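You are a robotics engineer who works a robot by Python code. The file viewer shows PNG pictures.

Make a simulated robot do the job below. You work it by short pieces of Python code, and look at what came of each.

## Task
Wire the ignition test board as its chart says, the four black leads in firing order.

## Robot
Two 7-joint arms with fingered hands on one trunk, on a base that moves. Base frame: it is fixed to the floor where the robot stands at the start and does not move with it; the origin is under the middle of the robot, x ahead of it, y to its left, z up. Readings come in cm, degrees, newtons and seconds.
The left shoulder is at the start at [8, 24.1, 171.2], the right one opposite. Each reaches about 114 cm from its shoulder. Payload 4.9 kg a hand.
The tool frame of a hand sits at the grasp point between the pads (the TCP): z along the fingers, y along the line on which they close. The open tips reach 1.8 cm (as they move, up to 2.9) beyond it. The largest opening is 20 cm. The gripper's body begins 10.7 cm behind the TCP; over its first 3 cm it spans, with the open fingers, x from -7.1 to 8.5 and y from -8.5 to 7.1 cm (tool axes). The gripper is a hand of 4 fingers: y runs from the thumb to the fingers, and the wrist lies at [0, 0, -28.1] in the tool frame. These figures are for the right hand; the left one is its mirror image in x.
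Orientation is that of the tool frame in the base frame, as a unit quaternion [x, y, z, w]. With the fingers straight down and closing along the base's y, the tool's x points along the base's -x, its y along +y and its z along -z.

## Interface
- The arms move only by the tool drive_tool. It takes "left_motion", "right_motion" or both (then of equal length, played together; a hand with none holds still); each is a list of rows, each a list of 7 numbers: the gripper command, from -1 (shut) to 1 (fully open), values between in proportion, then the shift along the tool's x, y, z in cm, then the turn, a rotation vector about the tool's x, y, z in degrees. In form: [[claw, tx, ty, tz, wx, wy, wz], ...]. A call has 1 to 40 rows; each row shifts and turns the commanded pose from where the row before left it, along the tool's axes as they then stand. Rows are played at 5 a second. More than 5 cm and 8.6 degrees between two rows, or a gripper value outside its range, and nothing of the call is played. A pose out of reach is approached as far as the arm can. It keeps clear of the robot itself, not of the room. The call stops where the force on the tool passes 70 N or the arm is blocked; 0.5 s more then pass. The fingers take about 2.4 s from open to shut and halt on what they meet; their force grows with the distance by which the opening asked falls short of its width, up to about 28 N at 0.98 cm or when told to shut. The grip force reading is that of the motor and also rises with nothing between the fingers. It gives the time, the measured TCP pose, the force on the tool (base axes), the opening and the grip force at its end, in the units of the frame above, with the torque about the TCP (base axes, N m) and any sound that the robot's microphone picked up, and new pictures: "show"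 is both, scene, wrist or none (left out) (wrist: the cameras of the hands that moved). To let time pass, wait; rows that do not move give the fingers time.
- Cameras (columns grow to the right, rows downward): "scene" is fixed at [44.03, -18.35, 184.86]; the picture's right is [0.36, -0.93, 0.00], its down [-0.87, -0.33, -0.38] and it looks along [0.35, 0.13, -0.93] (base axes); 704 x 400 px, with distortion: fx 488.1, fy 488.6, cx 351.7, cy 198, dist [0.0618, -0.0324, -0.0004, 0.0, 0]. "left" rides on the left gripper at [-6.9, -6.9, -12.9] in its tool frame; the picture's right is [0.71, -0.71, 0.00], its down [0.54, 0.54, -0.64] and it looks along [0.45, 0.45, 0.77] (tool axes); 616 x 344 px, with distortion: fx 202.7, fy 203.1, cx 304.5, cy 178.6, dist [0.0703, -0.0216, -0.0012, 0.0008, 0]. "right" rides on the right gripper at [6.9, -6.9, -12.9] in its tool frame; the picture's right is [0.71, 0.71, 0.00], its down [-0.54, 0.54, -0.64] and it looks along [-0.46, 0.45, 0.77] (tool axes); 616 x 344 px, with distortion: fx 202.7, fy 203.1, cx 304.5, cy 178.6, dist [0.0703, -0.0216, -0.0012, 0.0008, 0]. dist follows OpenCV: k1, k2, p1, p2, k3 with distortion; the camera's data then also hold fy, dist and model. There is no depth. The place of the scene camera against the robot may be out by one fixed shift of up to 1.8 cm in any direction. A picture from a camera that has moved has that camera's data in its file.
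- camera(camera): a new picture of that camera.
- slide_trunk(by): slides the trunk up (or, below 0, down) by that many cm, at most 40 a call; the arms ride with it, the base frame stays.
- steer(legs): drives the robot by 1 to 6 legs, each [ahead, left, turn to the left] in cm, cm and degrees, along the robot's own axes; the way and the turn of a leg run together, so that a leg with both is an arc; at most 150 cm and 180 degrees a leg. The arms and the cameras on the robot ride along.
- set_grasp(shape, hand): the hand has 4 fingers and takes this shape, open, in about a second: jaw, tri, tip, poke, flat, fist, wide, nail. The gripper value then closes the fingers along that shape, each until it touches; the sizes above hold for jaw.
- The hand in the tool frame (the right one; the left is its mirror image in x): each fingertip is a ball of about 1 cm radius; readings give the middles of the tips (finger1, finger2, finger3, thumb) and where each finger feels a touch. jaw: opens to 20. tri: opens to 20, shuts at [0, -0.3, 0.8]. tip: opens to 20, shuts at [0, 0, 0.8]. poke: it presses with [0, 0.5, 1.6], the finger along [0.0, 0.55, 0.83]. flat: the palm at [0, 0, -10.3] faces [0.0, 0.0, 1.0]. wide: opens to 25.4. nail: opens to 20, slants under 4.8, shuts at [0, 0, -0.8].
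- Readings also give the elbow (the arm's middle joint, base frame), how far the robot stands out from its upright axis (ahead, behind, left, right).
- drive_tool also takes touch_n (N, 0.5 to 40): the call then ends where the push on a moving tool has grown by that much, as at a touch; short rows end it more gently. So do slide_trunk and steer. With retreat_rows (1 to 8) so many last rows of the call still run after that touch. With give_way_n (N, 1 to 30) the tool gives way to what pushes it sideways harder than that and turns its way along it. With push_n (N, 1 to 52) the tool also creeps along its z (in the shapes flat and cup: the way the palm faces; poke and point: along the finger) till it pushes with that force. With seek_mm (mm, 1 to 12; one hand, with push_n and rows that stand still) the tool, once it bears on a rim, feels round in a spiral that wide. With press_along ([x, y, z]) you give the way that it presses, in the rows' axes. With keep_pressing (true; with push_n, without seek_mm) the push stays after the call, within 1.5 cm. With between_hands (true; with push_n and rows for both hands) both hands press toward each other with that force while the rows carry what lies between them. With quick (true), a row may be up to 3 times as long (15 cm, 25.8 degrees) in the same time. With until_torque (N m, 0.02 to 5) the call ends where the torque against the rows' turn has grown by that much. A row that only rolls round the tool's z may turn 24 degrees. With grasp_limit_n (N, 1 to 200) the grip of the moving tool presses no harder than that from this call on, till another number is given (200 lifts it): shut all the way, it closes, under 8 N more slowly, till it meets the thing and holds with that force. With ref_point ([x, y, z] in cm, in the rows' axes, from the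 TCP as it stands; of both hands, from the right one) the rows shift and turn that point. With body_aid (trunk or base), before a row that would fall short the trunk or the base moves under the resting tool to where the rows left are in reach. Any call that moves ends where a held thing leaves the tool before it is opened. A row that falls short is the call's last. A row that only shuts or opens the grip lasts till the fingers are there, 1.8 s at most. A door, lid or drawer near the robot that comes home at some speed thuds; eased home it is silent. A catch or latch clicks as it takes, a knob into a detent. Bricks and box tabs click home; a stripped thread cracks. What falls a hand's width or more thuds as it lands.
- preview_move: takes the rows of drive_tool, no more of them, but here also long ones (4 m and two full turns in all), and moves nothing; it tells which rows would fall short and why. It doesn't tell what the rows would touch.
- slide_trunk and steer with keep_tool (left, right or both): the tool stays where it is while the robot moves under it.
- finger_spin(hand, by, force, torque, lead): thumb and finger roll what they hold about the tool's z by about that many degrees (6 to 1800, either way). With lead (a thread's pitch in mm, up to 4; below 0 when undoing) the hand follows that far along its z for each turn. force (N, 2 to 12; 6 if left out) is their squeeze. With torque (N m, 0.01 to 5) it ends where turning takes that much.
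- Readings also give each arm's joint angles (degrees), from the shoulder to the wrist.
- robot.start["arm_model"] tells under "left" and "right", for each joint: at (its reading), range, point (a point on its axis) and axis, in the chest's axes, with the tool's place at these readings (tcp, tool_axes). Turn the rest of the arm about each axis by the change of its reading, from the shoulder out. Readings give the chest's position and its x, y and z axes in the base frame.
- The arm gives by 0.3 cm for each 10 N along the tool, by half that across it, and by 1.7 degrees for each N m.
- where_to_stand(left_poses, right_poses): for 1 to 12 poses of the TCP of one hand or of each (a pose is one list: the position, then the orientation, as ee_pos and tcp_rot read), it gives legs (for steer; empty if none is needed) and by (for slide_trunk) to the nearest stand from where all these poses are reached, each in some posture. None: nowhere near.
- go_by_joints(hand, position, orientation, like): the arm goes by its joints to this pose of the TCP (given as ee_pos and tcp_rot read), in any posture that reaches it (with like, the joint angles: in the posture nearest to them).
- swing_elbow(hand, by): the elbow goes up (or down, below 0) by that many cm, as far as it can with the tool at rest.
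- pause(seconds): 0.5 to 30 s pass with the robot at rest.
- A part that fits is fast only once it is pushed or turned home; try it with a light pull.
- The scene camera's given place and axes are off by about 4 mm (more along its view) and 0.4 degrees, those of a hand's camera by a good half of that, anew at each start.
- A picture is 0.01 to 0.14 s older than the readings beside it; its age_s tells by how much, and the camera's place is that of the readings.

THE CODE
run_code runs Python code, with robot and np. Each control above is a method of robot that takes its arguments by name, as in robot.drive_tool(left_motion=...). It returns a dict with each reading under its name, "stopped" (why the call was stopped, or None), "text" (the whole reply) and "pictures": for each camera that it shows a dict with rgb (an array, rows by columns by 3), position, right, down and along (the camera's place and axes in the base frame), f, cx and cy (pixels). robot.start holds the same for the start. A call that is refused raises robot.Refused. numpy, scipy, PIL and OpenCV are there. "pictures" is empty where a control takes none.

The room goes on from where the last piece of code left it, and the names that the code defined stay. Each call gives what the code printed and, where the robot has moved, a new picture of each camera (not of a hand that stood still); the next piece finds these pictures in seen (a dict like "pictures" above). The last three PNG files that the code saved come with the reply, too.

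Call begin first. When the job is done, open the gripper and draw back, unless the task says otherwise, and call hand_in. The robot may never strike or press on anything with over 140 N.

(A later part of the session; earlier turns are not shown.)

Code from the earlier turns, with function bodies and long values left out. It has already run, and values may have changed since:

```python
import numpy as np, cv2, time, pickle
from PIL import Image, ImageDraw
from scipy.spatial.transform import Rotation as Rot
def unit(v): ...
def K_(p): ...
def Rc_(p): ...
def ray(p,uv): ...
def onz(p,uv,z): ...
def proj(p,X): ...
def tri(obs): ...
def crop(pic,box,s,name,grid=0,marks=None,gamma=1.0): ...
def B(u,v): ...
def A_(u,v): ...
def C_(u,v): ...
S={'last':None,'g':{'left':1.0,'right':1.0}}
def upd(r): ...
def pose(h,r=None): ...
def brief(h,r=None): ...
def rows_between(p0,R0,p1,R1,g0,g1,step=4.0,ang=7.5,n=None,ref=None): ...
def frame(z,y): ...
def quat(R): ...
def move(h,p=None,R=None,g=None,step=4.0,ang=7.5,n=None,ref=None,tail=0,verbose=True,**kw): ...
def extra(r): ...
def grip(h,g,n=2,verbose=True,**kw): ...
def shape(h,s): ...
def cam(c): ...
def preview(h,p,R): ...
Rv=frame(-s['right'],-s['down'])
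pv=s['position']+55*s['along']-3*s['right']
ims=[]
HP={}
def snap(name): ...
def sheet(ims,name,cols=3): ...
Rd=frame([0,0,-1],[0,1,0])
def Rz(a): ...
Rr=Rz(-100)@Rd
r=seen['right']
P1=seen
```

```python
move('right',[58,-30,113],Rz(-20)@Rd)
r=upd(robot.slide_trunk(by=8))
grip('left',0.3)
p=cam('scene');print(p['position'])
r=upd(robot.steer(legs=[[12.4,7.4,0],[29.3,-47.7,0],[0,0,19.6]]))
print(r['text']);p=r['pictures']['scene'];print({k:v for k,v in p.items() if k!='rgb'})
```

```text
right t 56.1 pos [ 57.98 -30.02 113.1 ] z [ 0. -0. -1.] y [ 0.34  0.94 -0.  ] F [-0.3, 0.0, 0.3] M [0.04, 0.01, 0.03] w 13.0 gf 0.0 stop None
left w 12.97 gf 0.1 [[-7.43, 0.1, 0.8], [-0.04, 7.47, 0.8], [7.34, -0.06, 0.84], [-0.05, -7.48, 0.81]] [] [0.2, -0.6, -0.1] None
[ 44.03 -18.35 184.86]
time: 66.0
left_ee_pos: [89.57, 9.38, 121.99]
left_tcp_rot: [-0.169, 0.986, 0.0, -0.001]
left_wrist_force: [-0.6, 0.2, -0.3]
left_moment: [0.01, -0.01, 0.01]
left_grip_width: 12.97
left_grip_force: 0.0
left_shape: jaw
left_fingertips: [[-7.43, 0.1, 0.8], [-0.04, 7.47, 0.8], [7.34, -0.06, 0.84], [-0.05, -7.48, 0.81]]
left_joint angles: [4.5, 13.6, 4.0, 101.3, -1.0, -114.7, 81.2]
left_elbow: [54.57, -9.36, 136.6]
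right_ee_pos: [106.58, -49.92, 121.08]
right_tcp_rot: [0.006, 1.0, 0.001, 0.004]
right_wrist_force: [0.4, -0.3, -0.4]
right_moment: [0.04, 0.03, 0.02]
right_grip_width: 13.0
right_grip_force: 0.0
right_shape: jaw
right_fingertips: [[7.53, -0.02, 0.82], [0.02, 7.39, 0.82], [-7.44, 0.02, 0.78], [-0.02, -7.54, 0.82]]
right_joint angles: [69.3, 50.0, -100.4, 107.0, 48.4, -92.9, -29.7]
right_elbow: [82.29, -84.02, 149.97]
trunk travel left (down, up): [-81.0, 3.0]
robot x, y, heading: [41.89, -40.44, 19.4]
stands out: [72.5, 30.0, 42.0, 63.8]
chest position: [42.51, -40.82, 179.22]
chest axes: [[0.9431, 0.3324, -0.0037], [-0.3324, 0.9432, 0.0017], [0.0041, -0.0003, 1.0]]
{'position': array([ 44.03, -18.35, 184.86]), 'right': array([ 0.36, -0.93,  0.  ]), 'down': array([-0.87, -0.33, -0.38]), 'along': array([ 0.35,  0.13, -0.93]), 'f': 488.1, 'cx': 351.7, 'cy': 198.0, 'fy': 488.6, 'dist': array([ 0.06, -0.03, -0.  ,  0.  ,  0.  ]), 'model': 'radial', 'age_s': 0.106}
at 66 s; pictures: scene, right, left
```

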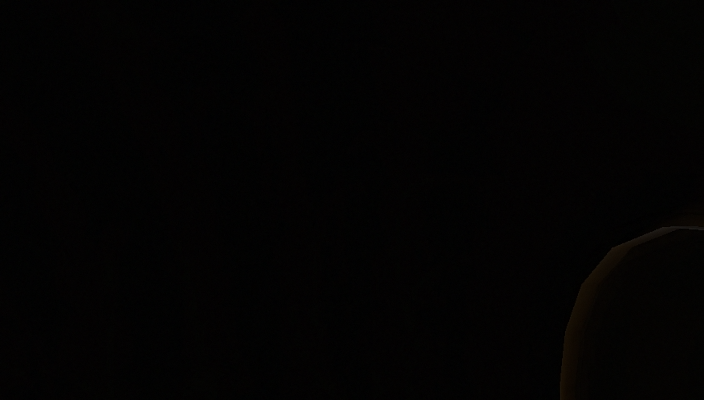

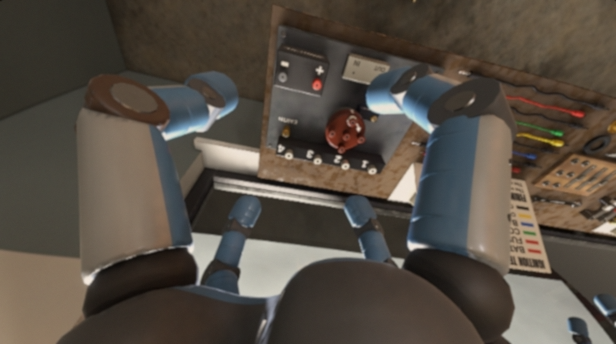

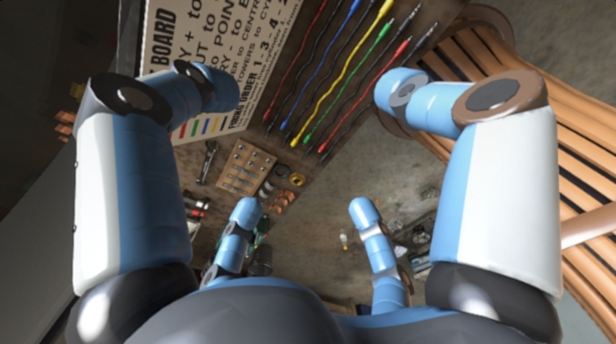

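```python
lib4=r'''
TH=31.6
def Rz(a): return Rot.from_euler('z',a,degrees=True).as_matrix()
RB=Rz(TH); U=RB[:,0]; V=RB[:,1]; Z=np.array([0,0,1.])
def W(u,v,z): return RB@np.array([u,v,z],float)
def Bn(p): return np.array(p,float)@RB
Rd=frame([0,0,-1],[0,1,0])
def RD(yaw=0,tilt=0,tdir=0):
    # hand down, tool y along bench +v turned by yaw; then the wrist leans by tilt toward bench azimuth tdir (0=away, 90=left, 180=robot)
    R=RB@Rz(yaw)@Rd
    d=RB@np.array([np.cos(np.radians(tdir)),np.sin(np.radians(tdir)),0])
    return Rot.from_rotvec(np.cross(Z,d)*np.radians(tilt)).as_matrix()@R
def brief(h,r=None):
    r=r or S['last']; p,R=pose(h,r)
    print(h,'t',r['time'],'B',Bn(p),'z',Bn(R[:,2]),'y',Bn(R[:,1]),'F',r[h+'_wrist_force'],'w',r[h+'_grip_width'],'gf',r[h+'_grip_force'],'J',[int(a) for a in r[h+'_joint angles']],'stop',r['stopped'])
def sheet(ims,name,cols=3):
    w=max(i.width for i in ims);h=max(i.height for i in ims);rows=(len(ims)+cols-1)//cols
    o=Image.new('RGB',(w*cols,h*rows))
    for k,i in enumerate(ims):o.paste(i,((k%cols)*w,(k//cols)*h))
    o.save(name)
'''
open('lib4.py','w').write(lib4); exec(lib4)
P2=seen
brief('left');brief('right')
move('left',W(64,-30,122),RD(-12,15,180))
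move('right',W(66,-92,121),RD(0,15,180))
r=upd(robot.slide_trunk(by=-16))
r=upd(robot.slide_trunk(by=-6,keep_tool='both'));brief('left');brief('right');print(r['chest position'])
```

```text
left t 66.0 B [ 81.2  -38.94 121.99] z [-0.  0. -1.] y [0.21 0.98 0.  ] F [-0.6, 0.2, -0.3] w 12.97 gf 0.0 J [4, 13, 4, 101, -1, -114, 81] stop None
right t 66.0 B [ 64.62 -98.36 121.08] z [ 0.01 -0.   -1.  ] y [0.53 0.85 0.  ] F [0.4, -0.3, -0.4] w 13.0 gf 0.0 J [69, 50, -100, 107, 48, -92, -29] stop None
left t 68.1 B [ 63.98 -30.   121.86] z [ 0.26 -0.01 -0.97] y [0.2  0.98 0.05] F [-0.3, -0.4, -0.5] w 12.97 gf 0.0 J [10, -17, 9, 132, 5, -100, 72] stop None
right t 70.0 B [ 66.15 -92.17 120.98] z [ 0.25  0.   -0.97] y [-0.  1.  0.] F [-0.5, -0.2, 0.9] w 13.0 gf 0.0 J [70, 53, -111, 115, 38, -78, -48] stop None
left t 74.1 B [ 63.97 -29.89 105.98] z [ 0.26 -0.01 -0.97] y [0.2  0.98 0.05] F [-0.1, -0.6, 0.1] w 12.97 gf 0.0 J [10, -13, 10, 138, 5, -109, 72] stop None
right t 74.1 B [ 66.07 -92.12 105.13] z [ 0.26 -0.   -0.97] y [ 0.  1. -0.] F [0.2, -0.4, 0.3] w 13.0 gf 0.1 J [69, 56, -107, 121, 42, -83, -47] stop None
[42.23, -40.62, 157.36]
at 74 s; pictures: scene, right, left
```

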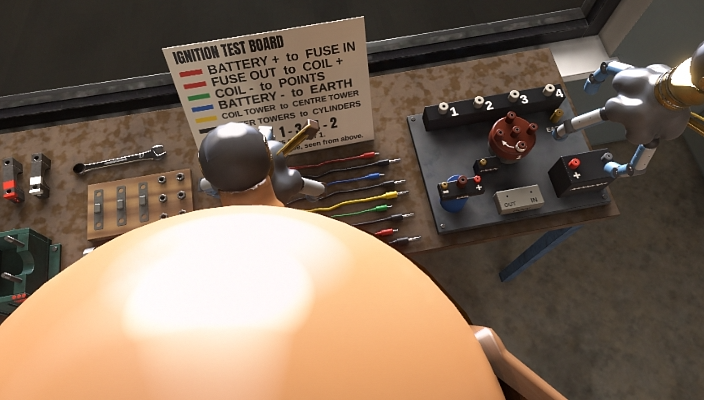

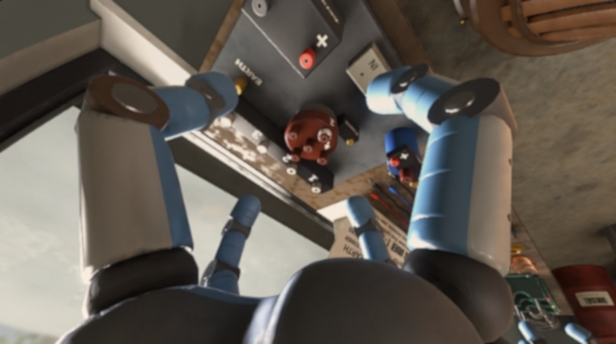

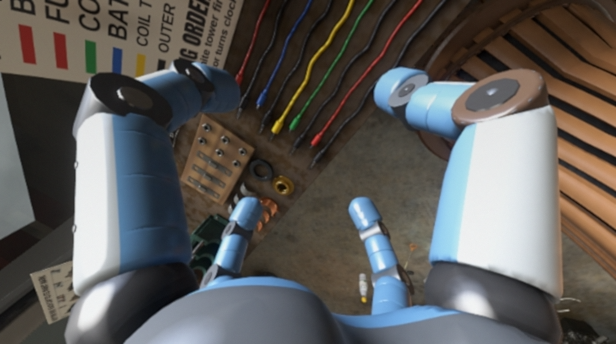

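```python
SV=[]
grip('right',1.0,verbose=False)
for (u,v,yaw) in [(64,-97,0),(63,-84,0),(64,-72,0),(78,-72,0),(80,-84,0),(82,-97,0),(82,-95,-150),(80,-82,-150),(78,-72,-150),(64,-72,-150),(63,-84,-150),(65,-96,-150)]:
    r=move('right',W(u,v,97),RD(yaw),tail=1)
    SV.append(cam('right'))
    if r['stopped']:break
sheet([Image.fromarray(p['rgb']).crop((120,0,500,260)) for p in SV],'a.png',4)
```

```text
right t 77.0 B [ 64.04 -96.98  96.87] z [ 0. -0. -1.] y [-0.  1. -0.] F [0.2, 0.0, -1.0] w 19.94 gf 0.1 J [66, 56, -107, 105, 52, -84, -56] stop None
right t 78.4 B [ 63.11 -83.99  97.07] z [ 0. -0. -1.] y [-0.  1. -0.] F [0.8, -0.1, -0.3] w 19.94 gf 0.0 J [57, 50, -108, 110, 47, -89, -42] stop None
right t 80.2 B [ 64.06 -71.92  96.95] z [ 0.  0. -1.] y [0. 1. 0.] F [0.2, 0.3, -0.2] w 19.94 gf 0.0 J [42, 45, -102, 107, 44, -93, -32] stop None
right t 81.7 B [ 77.78 -72.14  97.01] z [-0. -0. -1.] y [ 0.  1. -0.] F [0.5, -0.7, -1.9] w 19.94 gf 0.1 J [25, 51, -89, 84, 51, -87, -42] stop None
right t 83.1 B [ 80.01 -84.07  96.99] z [-0. -0. -1.] y [-0.  1. -0.] F [-0.3, 0.1, 0.2] w 19.94 gf 0.0 J [34, 53, -89, 82, 53, -85, -53] stop None
right t 84.9 B [ 82.23 -96.95  96.86] z [-0. -0. -1.] y [-0.  1. -0.] F [-1.0, 0.0, 0.2] w 19.94 gf 0.2 J [40, 56, -87, 73, 56, -82, -67] stop None
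right t 89.7 B [ 81.83 -94.92  97.23] z [-0.    0.01 -1.  ] y [ 0.5  -0.87 -0.01] F [0.5, -0.9, 0.8] w 19.94 gf 0.0 J [34, 40, -61, 75, 35, -95, 72] stop None
right t 91.2 B [ 79.96 -82.13  96.86] z [ 0. -0. -1.] y [ 0.5  -0.87  0.  ] F [-0.1, 0.7, 0.1] w 19.94 gf 0.0 J [27, 36, -63, 82, 31, -98, 84] stop None
right t 93.1 B [ 78.26 -71.92  96.82] z [-0.  0. -1.] y [ 0.5  -0.86 -0.  ] F [0.5, -0.6, -0.6] w 19.94 gf 0.0 J [19, 35, -64, 83, 31, -99, 93] stop None
   off by [ 0.18  0.2  -0.18] 0.3
right t 94.7 B [ 64.03 -71.96  97.06] z [ 0. -0. -1.] y [ 0.5  -0.86  0.  ] F [-0.6, -0.5, 0.4] w 19.94 gf 0.2 J [43, 17, -79, 108, 17, -110, 89] stop None
right t 96.1 B [ 62.92 -84.07  97.01] z [-0. -0. -1.] y [ 0.5  -0.86  0.  ] F [-0.6, 0.8, -0.8] w 19.94 gf 0.1 J [66, 15, -87, 111, 16, -110, 74] stop None
right t 97.9 B [ 64.64 -95.96  97.13] z [ 0.  0. -1.] y [ 0.49 -0.87  0.  ] F [0.5, -0.1, -0.6] w 19.94 gf 0.0 J [68, 22, -80, 105, 23, -107, 67] stop None
   off by [-0.32 -0.15  0.13] 0.4
at 98 s; pictures: scene, right, a.png
```

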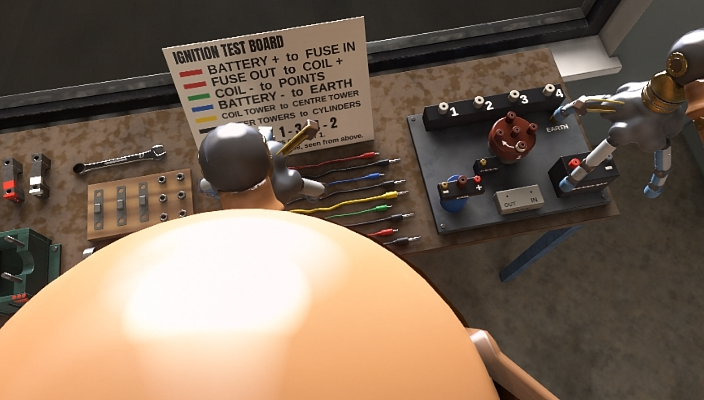

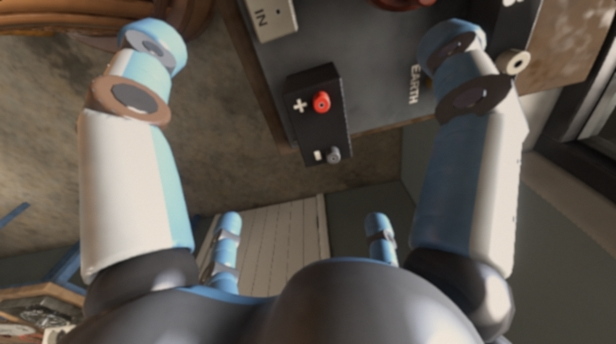

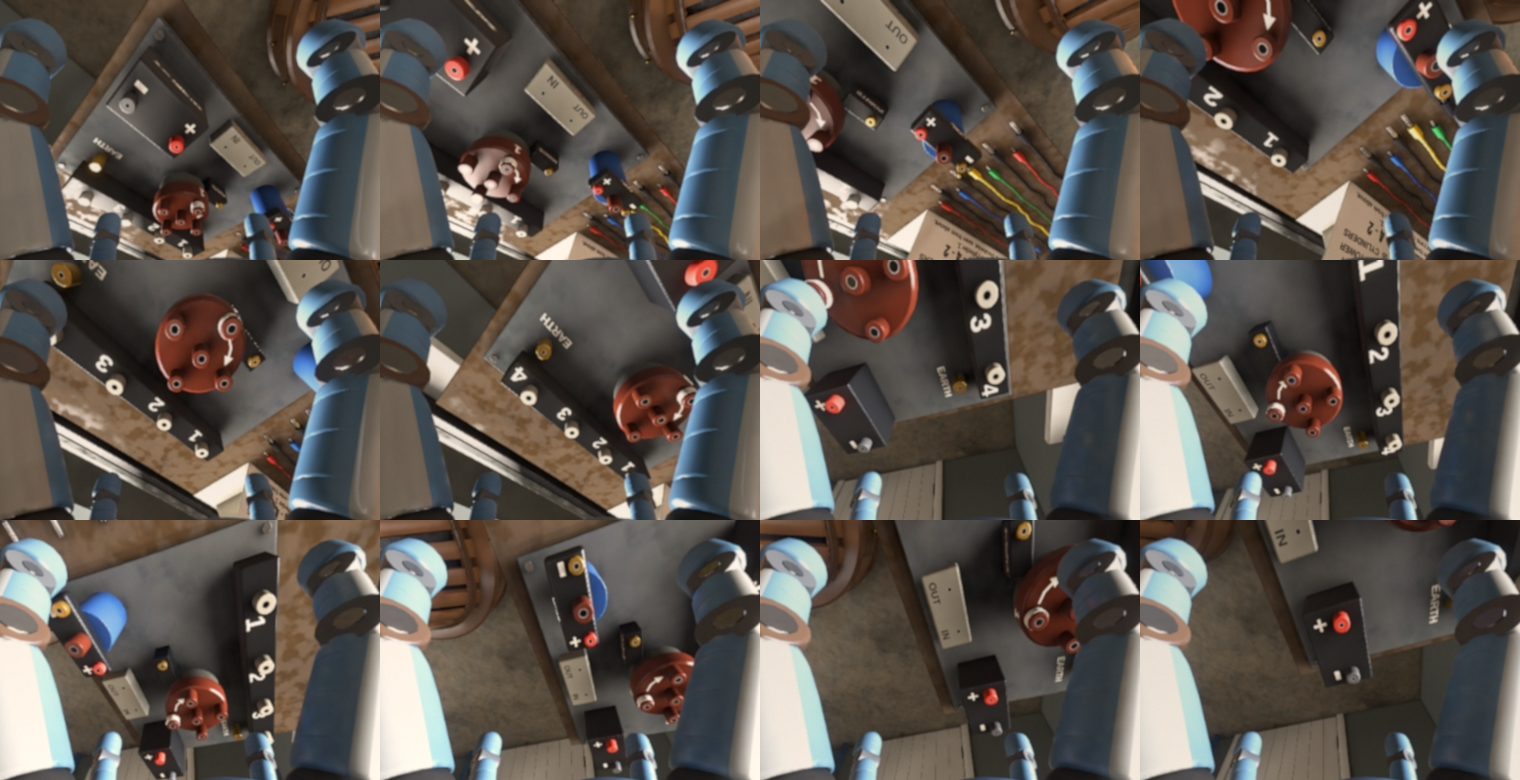

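```python
picks={0:{'B-':(127,103),'B+':(176,145),'IN':(222,150),'OUT':(241,169)},
1:{'B+':(456,69),'IN':(543,93),'OUT':(574,124),'pts':(553,175),'C+':(597,190),'CT':(613,207)},
2:{'OUT':(885,46),'pts':(871,121),'C+':(922,133),'CT':(942,158),'C-':(960,168)},
3:{'ctr':(1222,9),'tL':(1263,49),'pts':(1319,39),'c2':(1223,121),'c1':(1279,160),'C+':(1408,33),'CT':(1433,67),'C-':(1443,92)},
4:{'tR':(174,328),'t1':(231,327),'ctr':(199,359),'tF':(176,384),'tL':(223,382),'pts':(254,361),'E':(65,276),'c3':(114,386),'c2':(163,424),'c1':(202,452)},
5:{'E':(543,351),'c4':(527,397),'c3':(571,431),'B+':(706,272),'tR':(636,399),'ctr':(661,419)},
6:{'ctr':(853,279),'tR':(876,330),'tF':(899,269),'c3':(987,295),'c4':(995,376),'E':(960,385),'B+':(835,404),'B-':(865,444)},
7:{'pts':(1260,340),'tL':(1294,379),'tF':(1332,398),'ctr':(1303,407),'t1':(1276,413),'tR':(1314,431),'c2':(1386,333),'c3':(1389,398),'c4':(1391,443),'B+':(1269,468)},
8:{'C-':(59,608),'CT':(75,650),'C+':(99,670),'pts':(163,665),'c1':(264,603),'c2':(262,672)},
9:{'C-':(575,566),'CT':(583,613),'C+':(590,639),'pts':(635,641)},
10:{'OUT':(951,597),'IN':(959,631),'pts':(1023,529),'t1':(1038,622),'B+':(990,696),'B-':(996,730)},
11:{'IN':(1299,531),'B+':(1342,623),'B-':(1353,678)}}
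def darkspot(p,uv,rad=2):
    g=p['rgb'].astype(np.float32).max(axis=2)
    d=cv2.GaussianBlur(g,(0,0),1.1)-cv2.GaussianBlur(g,(0,0),2.0)
    u,v=int(round(uv[0])),int(round(uv[1]))
    w=d[v-rad:v+rad+1,u-rad:u+rad+1];j,i=np.unravel_index(w.argmin(),w.shape);u+=i-rad;v+=j-rad
    du=.5*(d[v,u-1]-d[v,u+1])/(d[v,u-1]-2*d[v,u]+d[v,u+1]);dv=.5*(d[v-1,u]-d[v+1,u])/(d[v-1,u]-2*d[v,u]+d[v+1,u])
    return np.array([u+np.clip(du,-1,1),v+np.clip(dv,-1,1)]),-d[v,u]
OBS={}
for k,d in picks.items():
    for n,(x,y) in d.items():
        uv,q=darkspot(SV[k],(x-380*(k%4)+120,y-260*(k//4)))
        OBS.setdefault(n,[]).append((k,uv))
SK={}
for n,o in OBS.items():
    X,e=tri([(SV[k],uv) for k,uv in o]);SK[n]=X;print(n,Bn(X),e)
ims=[]
for n,o in OBS.items():
    for k,uv in o:
        im=crop(SV[k],(round(uv[0])-12,round(uv[1])-12,round(uv[0])+13,round(uv[1])+13),5,None,marks=[uv]);ImageDraw.Draw(im).text((0,0),f'{n} {k}',fill=(255,255,0));ims.append(im)
sheet(ims,'a.png',11)
```

```text
B- [  67.21 -102.3    86.92] [0.64 0.23 0.71 0.11]
B+ [ 67.19 -94.96  87.15] [0.5  0.36 0.31 0.27 0.23 0.98 0.26]
IN [ 64.6  -86.61  80.79] [0.43 0.21 0.39 0.25]
OUT [ 64.61 -81.34  81.46] [0.5  0.33 0.39 0.58]
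pts [ 73.24 -77.49  82.84] [0.44 0.16 0.2  0.39 0.04 0.15 0.33 0.43]
C+ [ 67.12 -72.98  88.35] [0.24 0.15 0.13 0.16 0.34]
CT [ 66.87 -69.41  89.71] [0.2  0.18 0.16 0.16 0.31]
C- [ 67.03 -65.85  88.41] [0.19 0.17 0.08 0.29]
ctr [ 76.97 -84.67  88.53] [0.12 0.21 0.36 0.28 0.24]
tL [ 76.89 -80.97  88.8 ] [0.13 0.21 0.18]
c2 [ 87.48 -80.44  85.75] [0.08 0.43 0.48 0.62]
c1 [ 88.03 -71.76  84.87] [0.08 0.25 0.3 ]
tR [ 76.99 -88.7   88.14] [0.41 0.74 0.43 0.35]
t1 [ 73.01 -84.68  88.43] [0.33 0.14 0.24]
tF [ 80.84 -84.76  88.54] [0.16 0.32 0.33]
E [ 83.28 -99.57  81.12] [0.26 0.34 0.3 ]
c3 [ 88.12 -89.07  84.82] [0.29 0.31 0.29 0.18]
c4 [ 88.07 -97.72  84.73] [0.32 0.2  0.14]
at 98 s; pictures: a.png
```

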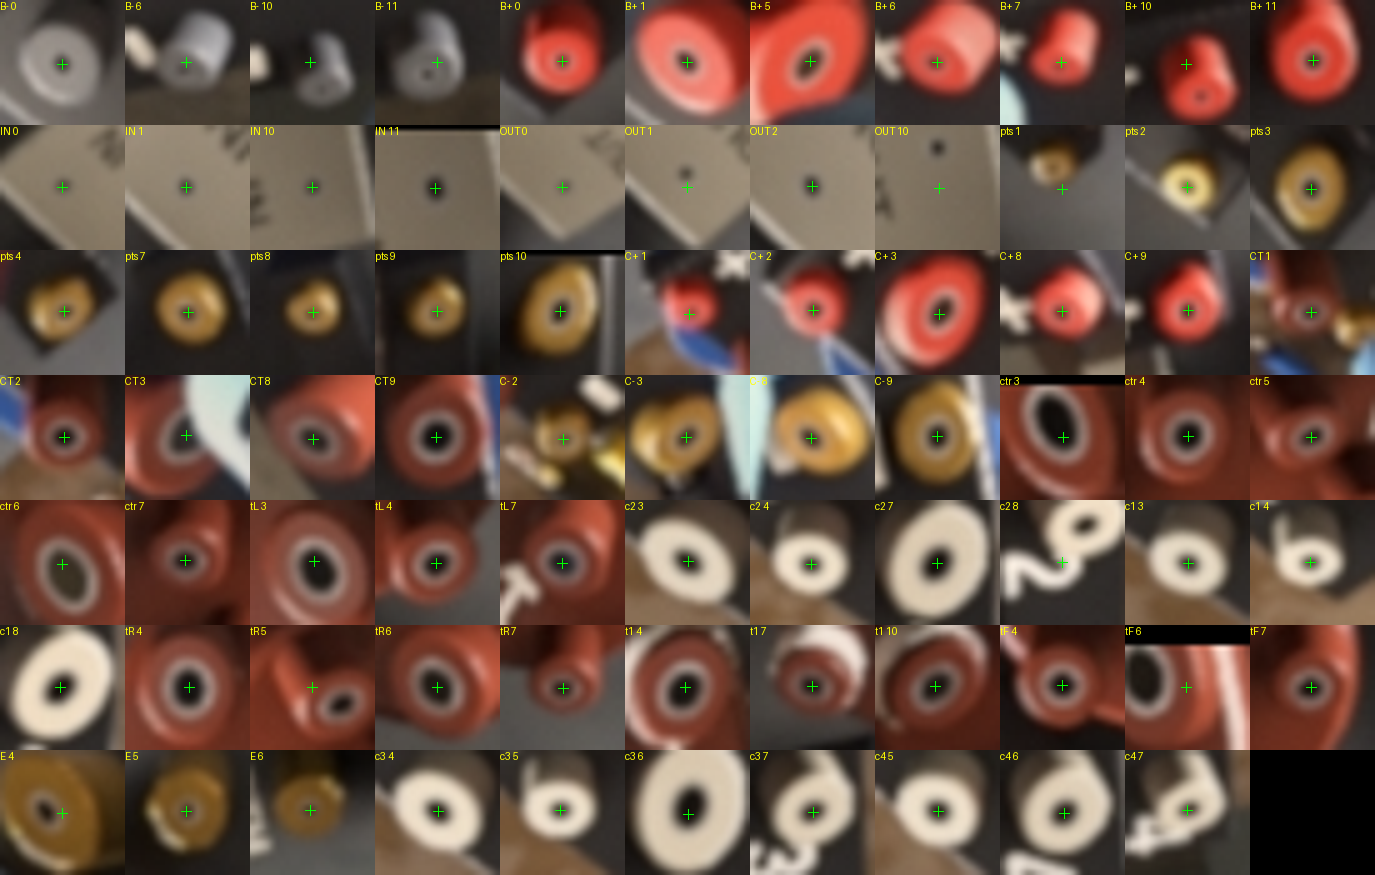

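```python
from scipy.optimize import least_squares
fix={('B-',10):(2.4,5.2),('B-',11):(-1.6,2.4),('B+',10):(3,6.4),('OUT',1):(0,-2.6),('OUT',10):(-.4,-8),('pts',1):(-2,-4.4),('ctr',3):(-2,-3.4),('ctr',6):(.8,2),('tL',3):(.8,1.8),('c2',8):(4.6,-7.4),('tR',5):(5.8,3.4),('tF',6):(-7.6,-1.8),('E',4):(-3.2,-.6),('c3',6):(0,-1.8)}
HT={'CT','ctr','tL','tR','tF','t1','c1','c2','c3','c4'}
def darkspot(p,uv,rad=2,sg=1.1):
    g=p['rgb'].astype(np.float32).mean(axis=2)
    d=cv2.GaussianBlur(g,(0,0),sg)-cv2.GaussianBlur(g,(0,0),sg*1.4)
    u,v=int(round(uv[0])),int(round(uv[1]))
    w=d[v-rad:v+rad+1,u-rad:u+rad+1];j,i=np.unravel_index(w.argmin(),w.shape);u+=i-rad;v+=j-rad
    du=.5*(d[v,u-1]-d[v,u+1])/(d[v,u-1]-2*d[v,u]+d[v,u+1]);dv=.5*(d[v-1,u]-d[v+1,u])/(d[v-1,u]-2*d[v,u]+d[v+1,u])
    return np.array([u+np.clip(du,-1,1),v+np.clip(dv,-1,1)]),-d[v,u]
OB=[]
for n,o in OBS.items():
    for k,uv in o:
        if (n,k)==('CT',3):continue
        p=SV[k];dep=(SK[n]-p['position'])@p['along'];rp=203*(0.3 if n in HT else 0.2)/dep
        uv2,q=darkspot(p,uv+np.array(fix.get((n,k),(0,0))),1,max(0.9,rp*0.6));OB.append((n,k,uv2))
def corr(p,c):
    R=Rc_(p);q=dict(p);q['position']=np.array(p['position'])+R@c[:3];R2=R@Rot.from_rotvec(np.radians(c[3:6])).as_matrix()
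    q['right'],q['down'],q['along']=R2.T;return q
names=list(SK)
def res(x):
    c=x[:6];dv=x[6:6+72].reshape(12,6);X=x[78:].reshape(-1,3)
    ps=[corr(SV[k],c+dv[k]) for k in range(12)]
    e=[(proj(ps[k],X[names.index(n)])-uv)/0.3 for n,k,uv in OB]
    return np.concatenate([np.ravel(e),c[:3]/0.25,c[3:]/0.3,(dv[:,:3]/0.05).ravel(),(dv[:,3:]/0.1).ravel()])
x0=np.concatenate([np.zeros(78),np.ravel([SK[n] for n in names])])
o=least_squares(res,x0,loss='soft_l1')
print('mount',o.x[:6]);print(o.x[6:78].reshape(12,6))
e=res(o.x)[:2*len(OB)].reshape(-1,2)*0.3;print('rms',np.sqrt((e**2).mean()),[(OB[i][:2],e[i]) for i in range(len(OB)) if np.abs(e[i]).max()>0.6])
cov=np.linalg.inv(o.jac.T@o.jac);sd=np.sqrt(np.diag(cov));print(sd[:6])
for i,n in enumerate(names):
    SK[n]=o.x[78+3*i:81+3*i];print(n,Bn(SK[n]),sd[78+3*i:81+3*i])
MC={'right':o.x[:6].copy(),'left':np.zeros(6),'scene':np.zeros(6)}
```

```text
mount [ 0.17 -0.09 -0.09 -0.01  0.17  0.03]
[[ 0.06 -0.    0.    0.01  0.11  0.  ]
 [ 0.    0.02 -0.06 -0.04  0.02  0.  ]
 [-0.   -0.05  0.    0.06  0.01  0.01]
 [-0.05  0.04  0.06 -0.06 -0.03 -0.06]
 [-0.03 -0.1  -0.01  0.11 -0.07 -0.04]
 [ 0.03  0.05 -0.   -0.07  0.07  0.05]
 [-0.    0.02 -0.   -0.03  0.01  0.02]
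 [-0.03 -0.02  0.02  0.02 -0.11  0.02]
 [-0.02  0.01 -0.12 -0.   -0.04 -0.03]
 [-0.01 -0.05 -0.    0.07 -0.02 -0.01]
 [ 0.04  0.02  0.04 -0.03  0.02  0.16]
 [ 0.03  0.    0.01 -0.01  0.07 -0.04]]
rms 0.16773629350118113 [(('B-', 10), array([-1.5 ,  0.05]))]
[0.05 0.18 0.21 0.1  0.11 0.1 ]
B- [  67.37 -102.39   87.25] [0.05 0.05 0.28]
B+ [ 67.27 -94.98  87.34] [0.04 0.03 0.28]
IN [ 64.62 -86.52  80.59] [0.04 0.04 0.29]
OUT [ 64.59 -80.95  80.58] [0.04 0.04 0.29]
pts [ 73.28 -77.52  82.4 ] [0.03 0.04 0.28]
C+ [ 67.05 -72.88  88.21] [0.04 0.04 0.28]
CT [ 66.82 -69.29  89.6 ] [0.04 0.05 0.28]
C- [ 67.01 -65.72  88.21] [0.04 0.05 0.28]
ctr [ 76.89 -84.68  88.38] [0.03 0.03 0.28]
tL [ 76.86 -80.88  88.44] [0.03 0.04 0.28]
c2 [ 88.14 -80.29  84.64] [0.06 0.05 0.29]
c1 [ 88.09 -71.62  84.62] [0.06 0.06 0.29]
tR [ 76.9  -88.47  88.43] [0.03 0.03 0.28]
t1 [ 73.1  -84.68  88.42] [0.03 0.03 0.28]
tF [ 80.69 -84.66  88.4 ] [0.04 0.04 0.28]
E [ 83.24 -99.58  81.14] [0.06 0.05 0.3 ]
c3 [ 88.17 -88.94  84.64] [0.05 0.05 0.29]
c4 [ 88.21 -97.6   84.67] [0.06 0.06 0.29]
at 98 s; pictures: none, as the robot has not moved
```

```python
pickle.dump((SK,MC),open('cal.pkl','wb'))
move('right',W(58,-112,103),RD(-40),g=0.0)
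SL=[]
grip('left',1.0,verbose=False)
for (u,v,z,yaw,tilt) in [(64,-24,92,0,0),(68,-40,92,0,0),(66,-55,97,0,0),(68,-70,98,0,0),(70,-80,98,0,0),(70,-78,98,-90,0),(72,-66,98,-150,0),(66,-50,96,-150,0),(64,-30,92,-150,0),(64,-20,90,-90,0)]:
    r=move('left',W(u,v,z),RD(yaw,tilt,180),tail=2)
    SL.append(cam('left'))
    if r['stopped']:break
sheet([Image.fromarray(p['rgb']).crop((120,0,500,260)) for p in SL],'a.png',4)
```

```text
right t 101.5 B [  58.19 -112.02  102.73] z [ 0.  0. -1.] y [0.64 0.77 0.  ] F [0.5, 0.6, 0.1] w 9.96 gf 0.2 J [84, 54, -99, 108, 54, -93, -36] stop None
   off by [ 0.17  0.08 -0.27] 0.2
left t 105.1 B [ 64.   -23.91  92.08] z [ 0.  0. -1.] y [-0.  1.  0.] F [0.8, -0.5, 0.1] w 20.0 gf 0.0 J [14, -9, 13, 115, 2, -106, 76] stop None
left t 106.7 B [ 68.05 -39.83  91.87] z [ 0.    0.01 -1.  ] y [-0.    1.    0.01] F [-0.4, 0.3, -0.1] w 20.0 gf 0.0 J [5, -5, 0, 111, 0, -106, 97] stop None
left t 108.4 B [ 66.04 -55.09  97.06] z [-0. -0. -1.] y [ 0.  1. -0.] F [-0.5, -0.1, 0.2] w 20.0 gf 0.0 J [-3, 0, -11, 113, 0, -113, 117] stop None
left t 109.9 B [ 67.93 -70.02  98.1 ] z [ 0. -0. -1.] y [ 0.  1. -0.] F [0.8, 0.8, 0.2] w 20.0 gf 0.1 J [-13, 12, -17, 100, 4, -112, 134] stop None
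left t 111.2 B [ 69.96 -79.94  97.93] z [-0.  0. -1.] y [-0.01  1.    0.  ] F [-0.2, 0.0, 0.2] w 20.0 gf 0.1 J [-21, 23, -17, 85, 7, -107, 142] stop None
left t 114.2 B [ 70.12 -78.13  98.11] z [-0. -0. -1.] y [ 1. -0. -0.] F [0.1, -0.4, 1.0] w 20.0 gf 0.0 J [-7, 24, -34, 87, 14, -107, 56] stop None
left t 116.8 B [ 71.91 -65.87  98.05] z [ 0. -0. -1.] y [ 0.5  -0.87  0.  ] F [-0.6, -0.5, -0.8] w 20.0 gf 0.1 J [15, 17, -47, 99, 13, -110, -12] stop None
left t 118.5 B [ 66.09 -50.06  95.93] z [ 0. -0. -1.] y [ 0.5  -0.87  0.  ] F [-0.3, -0.2, 0.1] w 20.0 gf 0.0 J [33, -4, -39, 115, -3, -112, -42] stop None
left t 120.4 B [ 63.91 -29.95  92.18] z [-0.  0. -1.] y [ 0.5  -0.87 -0.  ] F [-0.5, -0.2, -0.1] w 20.0 gf 0.1 J [43, -11, -20, 116, -4, -106, -72] stop None
left t 122.9 B [ 63.95 -20.21  90.09] z [-0. -0. -1.] y [ 1. -0. -0.] F [0.7, -0.2, -0.1] w 20.0 gf 0.0 J [53, -7, -16, 111, -2, -103, -24] stop None
at 123 s; pictures: scene, right, left, a.png
```

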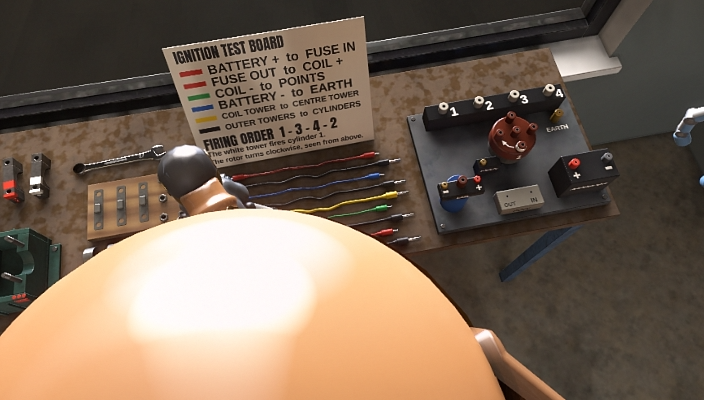

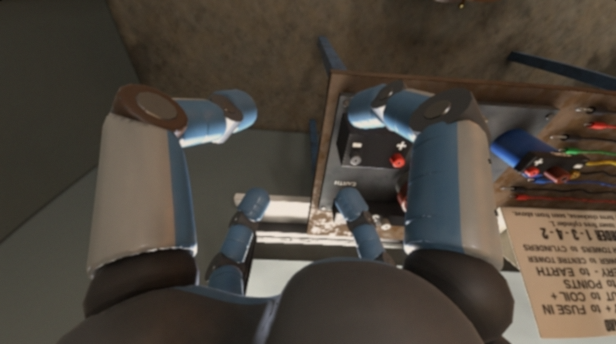

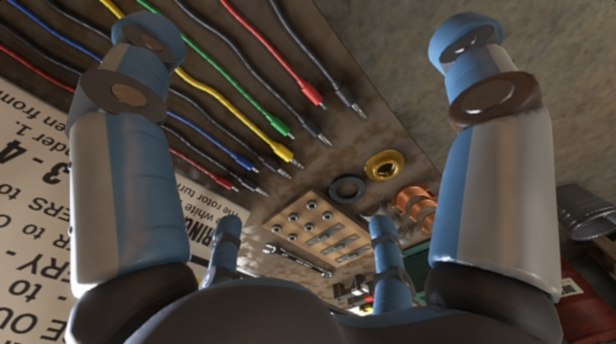

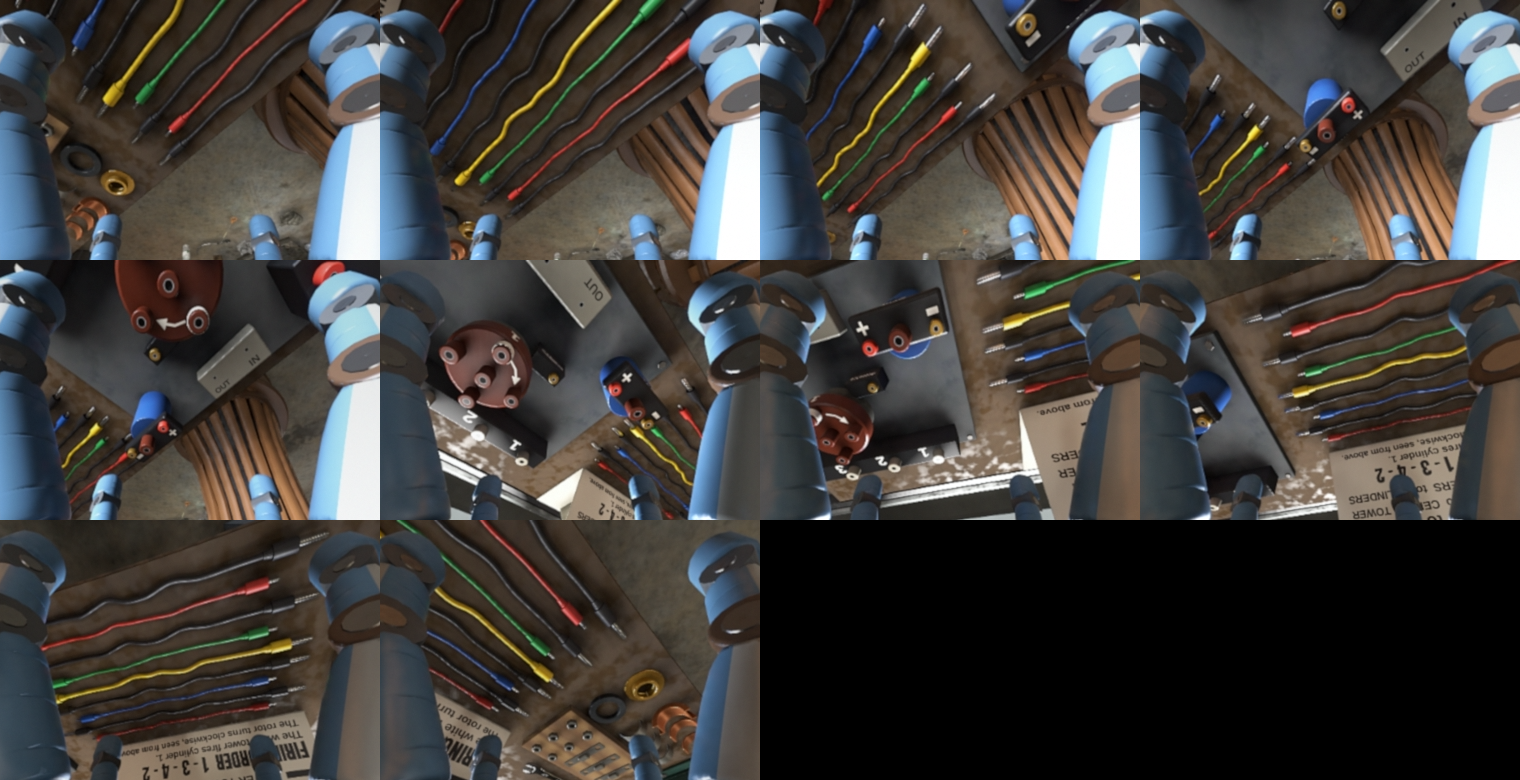

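```python
vis={2:['C-'],3:['C-','CT','C+','pts','OUT'],4:['ctr','tL','t1','pts','OUT','IN','C+','CT'],5:['tR','t1','ctr','tL','tF','pts','OUT','C+','CT','c1'],6:['C+','CT','C-','pts','c2','ctr']}
OL=[];ims=[]
for k,ns in vis.items():
    for n in ns:
        p=SL[k];uv0=proj(p,SK[n]);dep=(SK[n]-p['position'])@p['along'];rp=203*(0.3 if n in HT else 0.2)/dep
        uv,q=darkspot(p,uv0,3,max(0.9,rp*0.6));OL.append((n,k,uv))
        im=crop(p,(round(uv[0])-12,round(uv[1])-12,round(uv[0])+13,round(uv[1])+13),5,None,marks=[uv,uv0]);ImageDraw.Draw(im).text((0,0),f'{n} {k}',fill=(255,255,0));ims.append(im)
sheet(ims,'a.png',10)
def resl(x):
    dv=x[6:].reshape(-1,6)
    ps={k:corr(SL[k],x[:6]+dv[i]) for i,k in enumerate(vis)}
    e=[(proj(ps[k],SK[n])-uv)/0.3 for n,k,uv in OL]
    return np.concatenate([np.ravel(e),x[:3]/0.3,x[3:6]/0.3,(dv[:,:3]/0.05).ravel(),(dv[:,3:]/0.1).ravel()])
o=least_squares(resl,np.zeros(36),loss='soft_l1');print(o.x.reshape(-1,6));print((resl(o.x)[:2*len(OL)]*0.3))
MC['left']=o.x[:6].copy()
s=P1['scene']
def D(u,v):return (400+(u+.5)/5-.5,70+(v+.5)/5-.5)
sp={'c1':(219,181),'c2':(397,150),'c3':(575,120),'c4':(751,89),'E':(797,212),'tF':(560,226),'tR':(668,283),'ctr':(584,297),'tL':(502,312),'t1':(614,373),'pts':(416,458),'C-':(223,573),'CT':(314,549),'C+':(388,543),'OUT':(536,630),'IN':(656,609),'B+':(880,459),'B-':(1043,429)}
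o=least_squares(lambda x:np.concatenate([np.ravel([(proj(corr(s,x),SK[n])-D(*uv))/0.2 for n,uv in sp.items()]),x[:3]/1.5,x[3:]/0.4]),np.zeros(6));print(o.x,o.fun[:36]*0.2)
MC['scene']=o.x.copy()
```

```text
[[-0.12 -0.31  0.46  0.12  0.19 -0.09]
 [ 0.1  -0.01 -0.03  0.03  0.09  0.04]
 [ 0.   -0.06 -0.02  0.1  -0.03 -0.01]
 [ 0.09 -0.01  0.01 -0.01  0.05 -0.  ]
 [-0.07  0.01 -0.   -0.02 -0.13  0.  ]
 [-0.31  0.1   0.15 -0.08  0.01 -0.04]]
[ 0.14 -0.02  0.05  0.05 -0.02  0.05  0.13 -0.22  0.01 -0.3  -0.19  0.21  0.13  0.03  0.06 -0.17 -0.15 -0.07  0.03 -0.09 -0.11 -0.09 -0.24  0.18  0.25  0.21
  0.24  0.04 -0.21 -0.26  0.04  0.19 -0.04  0.01  0.01  0.01  0.01 -0.02  0.16 -0.02  0.05  0.04 -0.31  0.16 -0.   -0.12  0.09  0.05 -0.16 -0.04 -0.19  0.08
 -0.17  0.39  0.16 -0.08  0.04  0.11  0.33 -0.23]
[-0.18 -0.13  1.8   0.53 -0.16 -0.01] [-0.03  0.11  0.01  0.1  -0.13 -0.06  0.02 -0.08  0.18 -0.32 -0.22 -0.21  0.14 -0.12  0.26  0.12  0.1  -0.02 -0.29 -0.32  0.33  0.03  0.25 -0.1  -0.03 -0.08
 -0.09 -0.01  0.08  0.41 -0.09  0.26 -0.33  0.15 -0.14  0.13]
at 123 s; pictures: a.png
```

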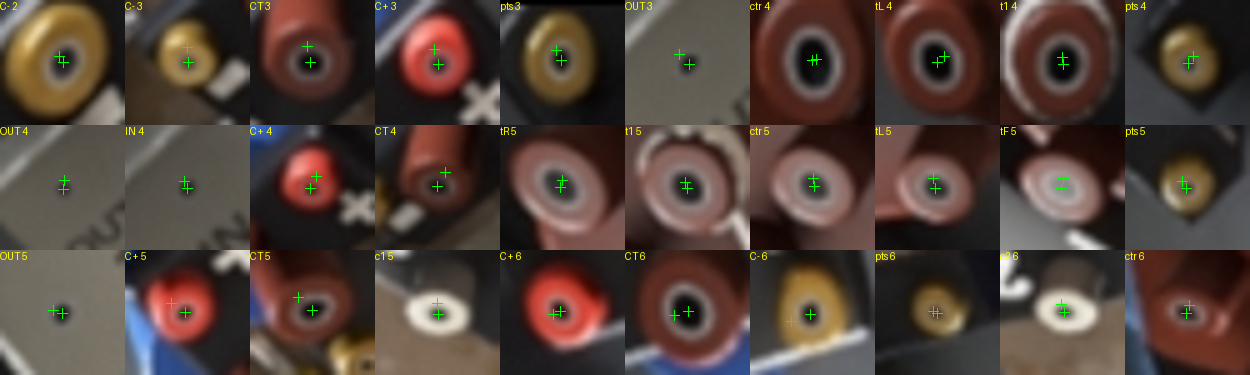

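```python
lib5=r'''
def corr(p,c):
    R=Rc_(p);q=dict(p);q['position']=np.array(p['position'])+R@c[:3];R2=R@Rot.from_rotvec(np.radians(c[3:6])).as_matrix()
    q['right'],q['down'],q['along']=R2.T;return q
def camc(c): return corr(cam(c),MC[c])
def planeview(p,O,ex,ey,xr,yr,s=30,gamma=1.0,grid=1,lab=2,marks=None):
    # image x along ex, image y along ey
    xs=np.arange(xr[0],xr[1],1/s)+.5/s;ys=np.arange(yr[0],yr[1],1/s)+.5/s
    X=np.array(O,float)+xs[None,:,None]*np.array(ex)+ys[:,None,None]*np.array(ey)
    Xc=(X-p['position'])@Rc_(p);x=Xc[...,0]/Xc[...,2];y=Xc[...,1]/Xc[...,2];r2=x*x+y*y;k=p['dist']
    d=1+k[0]*r2+k[1]*r2*r2
    u=p['f']*(x*d+2*k[2]*x*y+k[3]*(r2+2*x*x))+p['cx'];v=p['fy']*(y*d+k[2]*(r2+2*y*y)+2*k[3]*x*y)+p['cy']
    bad=(Xc[...,2]<=0)|(r2>3.3);u[bad]=-9
    a=cv2.remap(p['rgb'],u.astype(np.float32),v.astype(np.float32),cv2.INTER_CUBIC)
    if gamma!=1: a=(255*(a/255.)**gamma).astype(np.uint8)
    im=Image.fromarray(a);dr=ImageDraw.Draw(im)
    if grid:
        for gx in np.arange(np.ceil(xr[0]),xr[1],grid):
            px=(gx-xr[0])*s
            if gx%lab==0: dr.text((px-5,1),'%g'%gx,fill=(0,255,255))
            for gy in np.arange(np.ceil(yr[0]),yr[1],grid):
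                py=(gy-yr[0])*s;dr.rectangle([px-1,py-1,px,py],fill=(0,255,255))
        for gy in np.arange(np.ceil(yr[0]),yr[1],grid):
            if gy%lab==0: dr.text((1,(gy-yr[0])*s-5),'%g'%gy,fill=(0,255,255))
    return im
def top(p,z,ur,vr,s=30,**k):
    # x label = -v, y label = -u
    return planeview(p,[0,0,z],-V,-U,(-vr[1],-vr[0]),(-ur[1],-ur[0]),s,**k)
'''
open('lib5.py','w').write(lib5); exec(lib5)
SLc=[corr(p,MC['left']) for p in SL]
sheet([top(SLc[k],76.6,(55,86),(-26,-9),26,gamma=0.7) for k in (0,8,9)],'a.png',3)
sheet([top(p,76.6,(55,86),(-62,-45),26,gamma=0.7) for p in (SLc[2],SLc[7],corr(P1['scene'],MC['scene']))],'b.png',3)
```

```text
at 123 s; pictures: a.png, b.png
```

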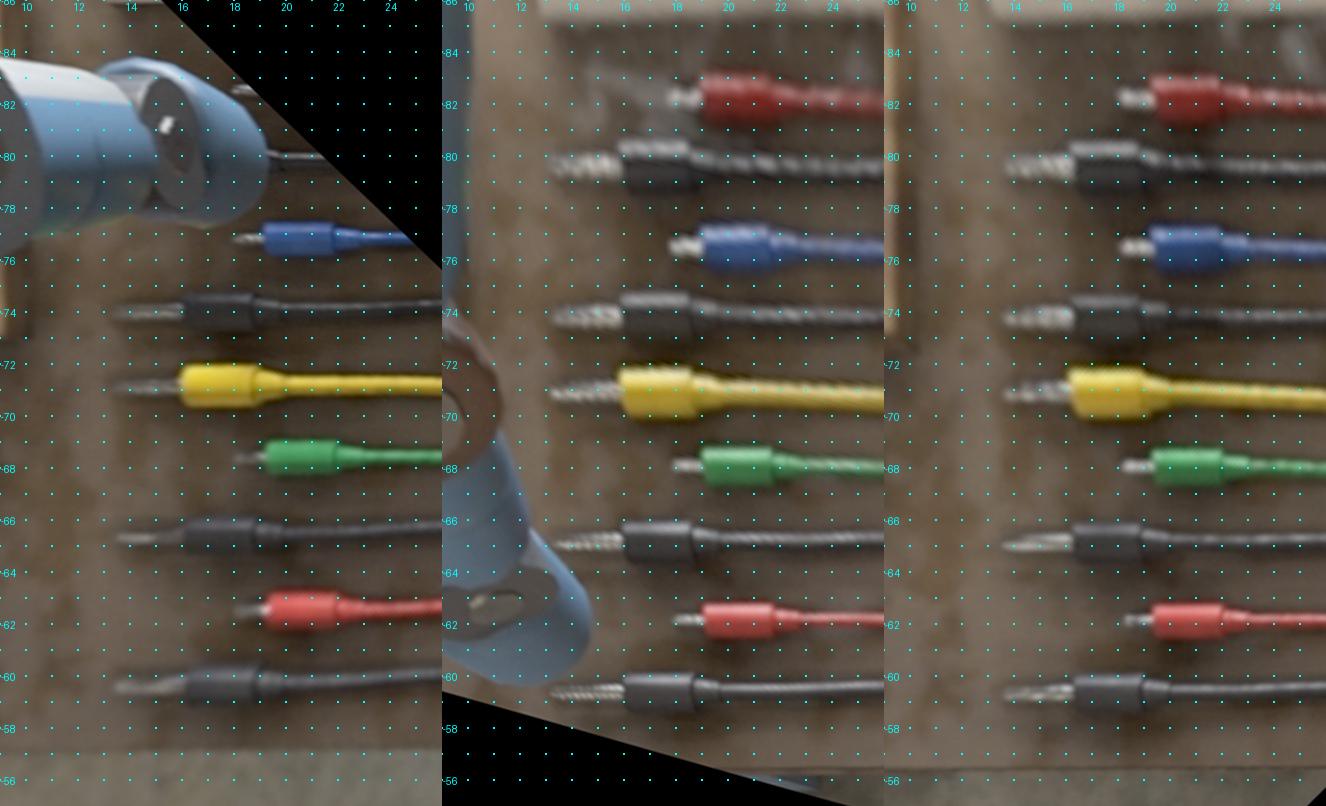

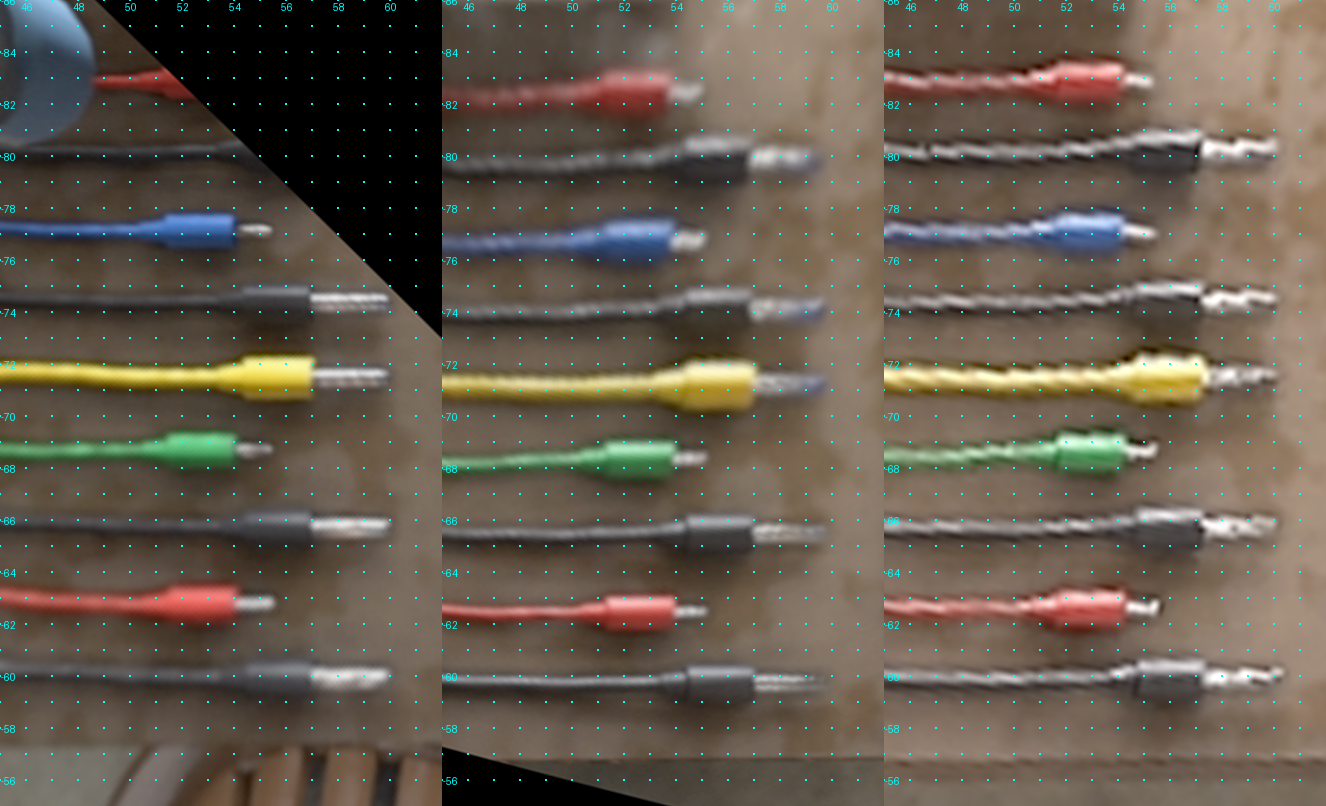

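```python
sc=corr(P1['scene'],MC['scene'])
def onplane(p,uv,n,d):
    o,r=ray(p,uv);return o+r*(d-o@n)/(r@n)
bl=Bn(onz(sc,A_(224,680),75.7));br=Bn(onz(sc,A_(896,558),75.7));print(bl,br)
print(Bn(onplane(sc,A_(49,195),V,bl[1])),Bn(onplane(sc,A_(856,66),V,br[1])))
# height of the plug axes by colour centroids
def redmask(a):
    a=a.astype(float);return (a[...,0]-(a[...,1]+a[...,2])/2)/(a.sum(2)+40)
def centroid(p,z,u,v,col):
    a=np.array(top(p,z,(u-1.3,u+1.3),(v-0.9,v+0.9),30,grid=0)).astype(float)
    m={'r':a[...,0]-1.25*(a[...,1]+a[...,2])/2-10,'g':a[...,1]-(a[...,0]+a[...,2])/2,'b':a[...,2]-(a[...,0]+a[...,1])/2,'y':(a[...,0]+a[...,1])/2-1.6*a[...,2]}[col]
    m=m.mean(1);m=np.clip(m-0.35*m.max(),0,None);return u+1.3-((np.arange(len(m))+.5)/30*m).sum()/m.sum()
for col,u,v,ks in [('r',62.4,-20.6,(0,8,9)),('g',68.3,-20.6,(0,8,9)),('b',76.7,-20.6,(0,8,9)),('r',62.6,-52.6,(2,7)),('g',68.5,-52.6,(2,7))]:
    obs=[(SLc[k],proj(SLc[k],W(centroid(SLc[k],76.6,u,v,col),v,76.6))) for k in ks]
    X,e=tri(obs);print(col,Bn(X),e)
```

```text
[ 86.59 -13.13  75.7 ] [ 87.33 -55.02  75.7 ]
[100.61 -13.13 102.96] [102.97 -55.02 101.2 ]
r [ 62.37 -20.34  75.69] [0.06 0.04 0.03]
g [ 68.52 -20.41  75.95] [0.05 0.03 0.02]
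b [ 77.07 -20.43  76.01] [0.04 0.04 0.03]
r [ 62.57 -52.57  76.05] [0.16 0.16]
g [ 68.72 -52.58  76.17] [0.12 0.12]
at 123 s; pictures: none, as the robot has not moved
```

```python
def G(w): return -1+w/10
def tips(h,r=None):
    r=r or S['last'];p,R=pose(h,r);return p+np.array(r[h+'_fingertips'])@R.T
def goto(h,p,R,g=None,tol=0.08,**k):
    r=move(h,p,R,g,verbose=False,tail=1,**k)
    for i in range(2):
        p1,R1=pose(h)
        if r['stopped'] or (np.linalg.norm(p1-p)<tol and np.degrees(Rot.from_matrix(R1.T@R).magnitude())<0.4):break
        r=move(h,p,R,g,verbose=False,tail=1)
    brief(h);extra(r)
    if np.linalg.norm(pose(h)[0]-p)>0.25:print('   OFF',Bn(pose(h)[0]-p))
    return r
move('left',W(62.45,-22.5,88),RD(-45),g=G(3.2))
goto('left',W(62.45,-22.5,80.5),RD(-45))
print(Bn(tips('left')))
p=camc('left')
sheet([top(p,76.0,(56,70),(-28,-12),40,gamma=0.7),crop(p,(200,60,410,250),3,None,marks=proj(p,tips('left')))],'a.png',2)
```

```text
left t 124.8 B [ 62.52 -22.37  87.91] z [ 0.    0.01 -1.  ] y [0.7  0.71 0.01] F [0.1, -0.4, 0.0] w 9.12 gf 0.0 J [59, -12, -23, 111, -4, -100, 19] stop None
left t 127.0 B [ 62.44 -22.57  80.5 ] z [-0.  0. -1.] y [ 0.71  0.71 -0.  ] F [0.2, -0.3, 0.5] w 3.08 gf 0.2 J [58, -11, -21, 101, -4, -90, 20] stop None
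[[ 64.14 -24.29  79.7 ]
 [ 64.2  -20.85  79.67]
 [ 60.67 -20.74  79.68]
 [ 60.58 -24.44  79.8 ]]
at 127 s; pictures: scene, left, a.png
```

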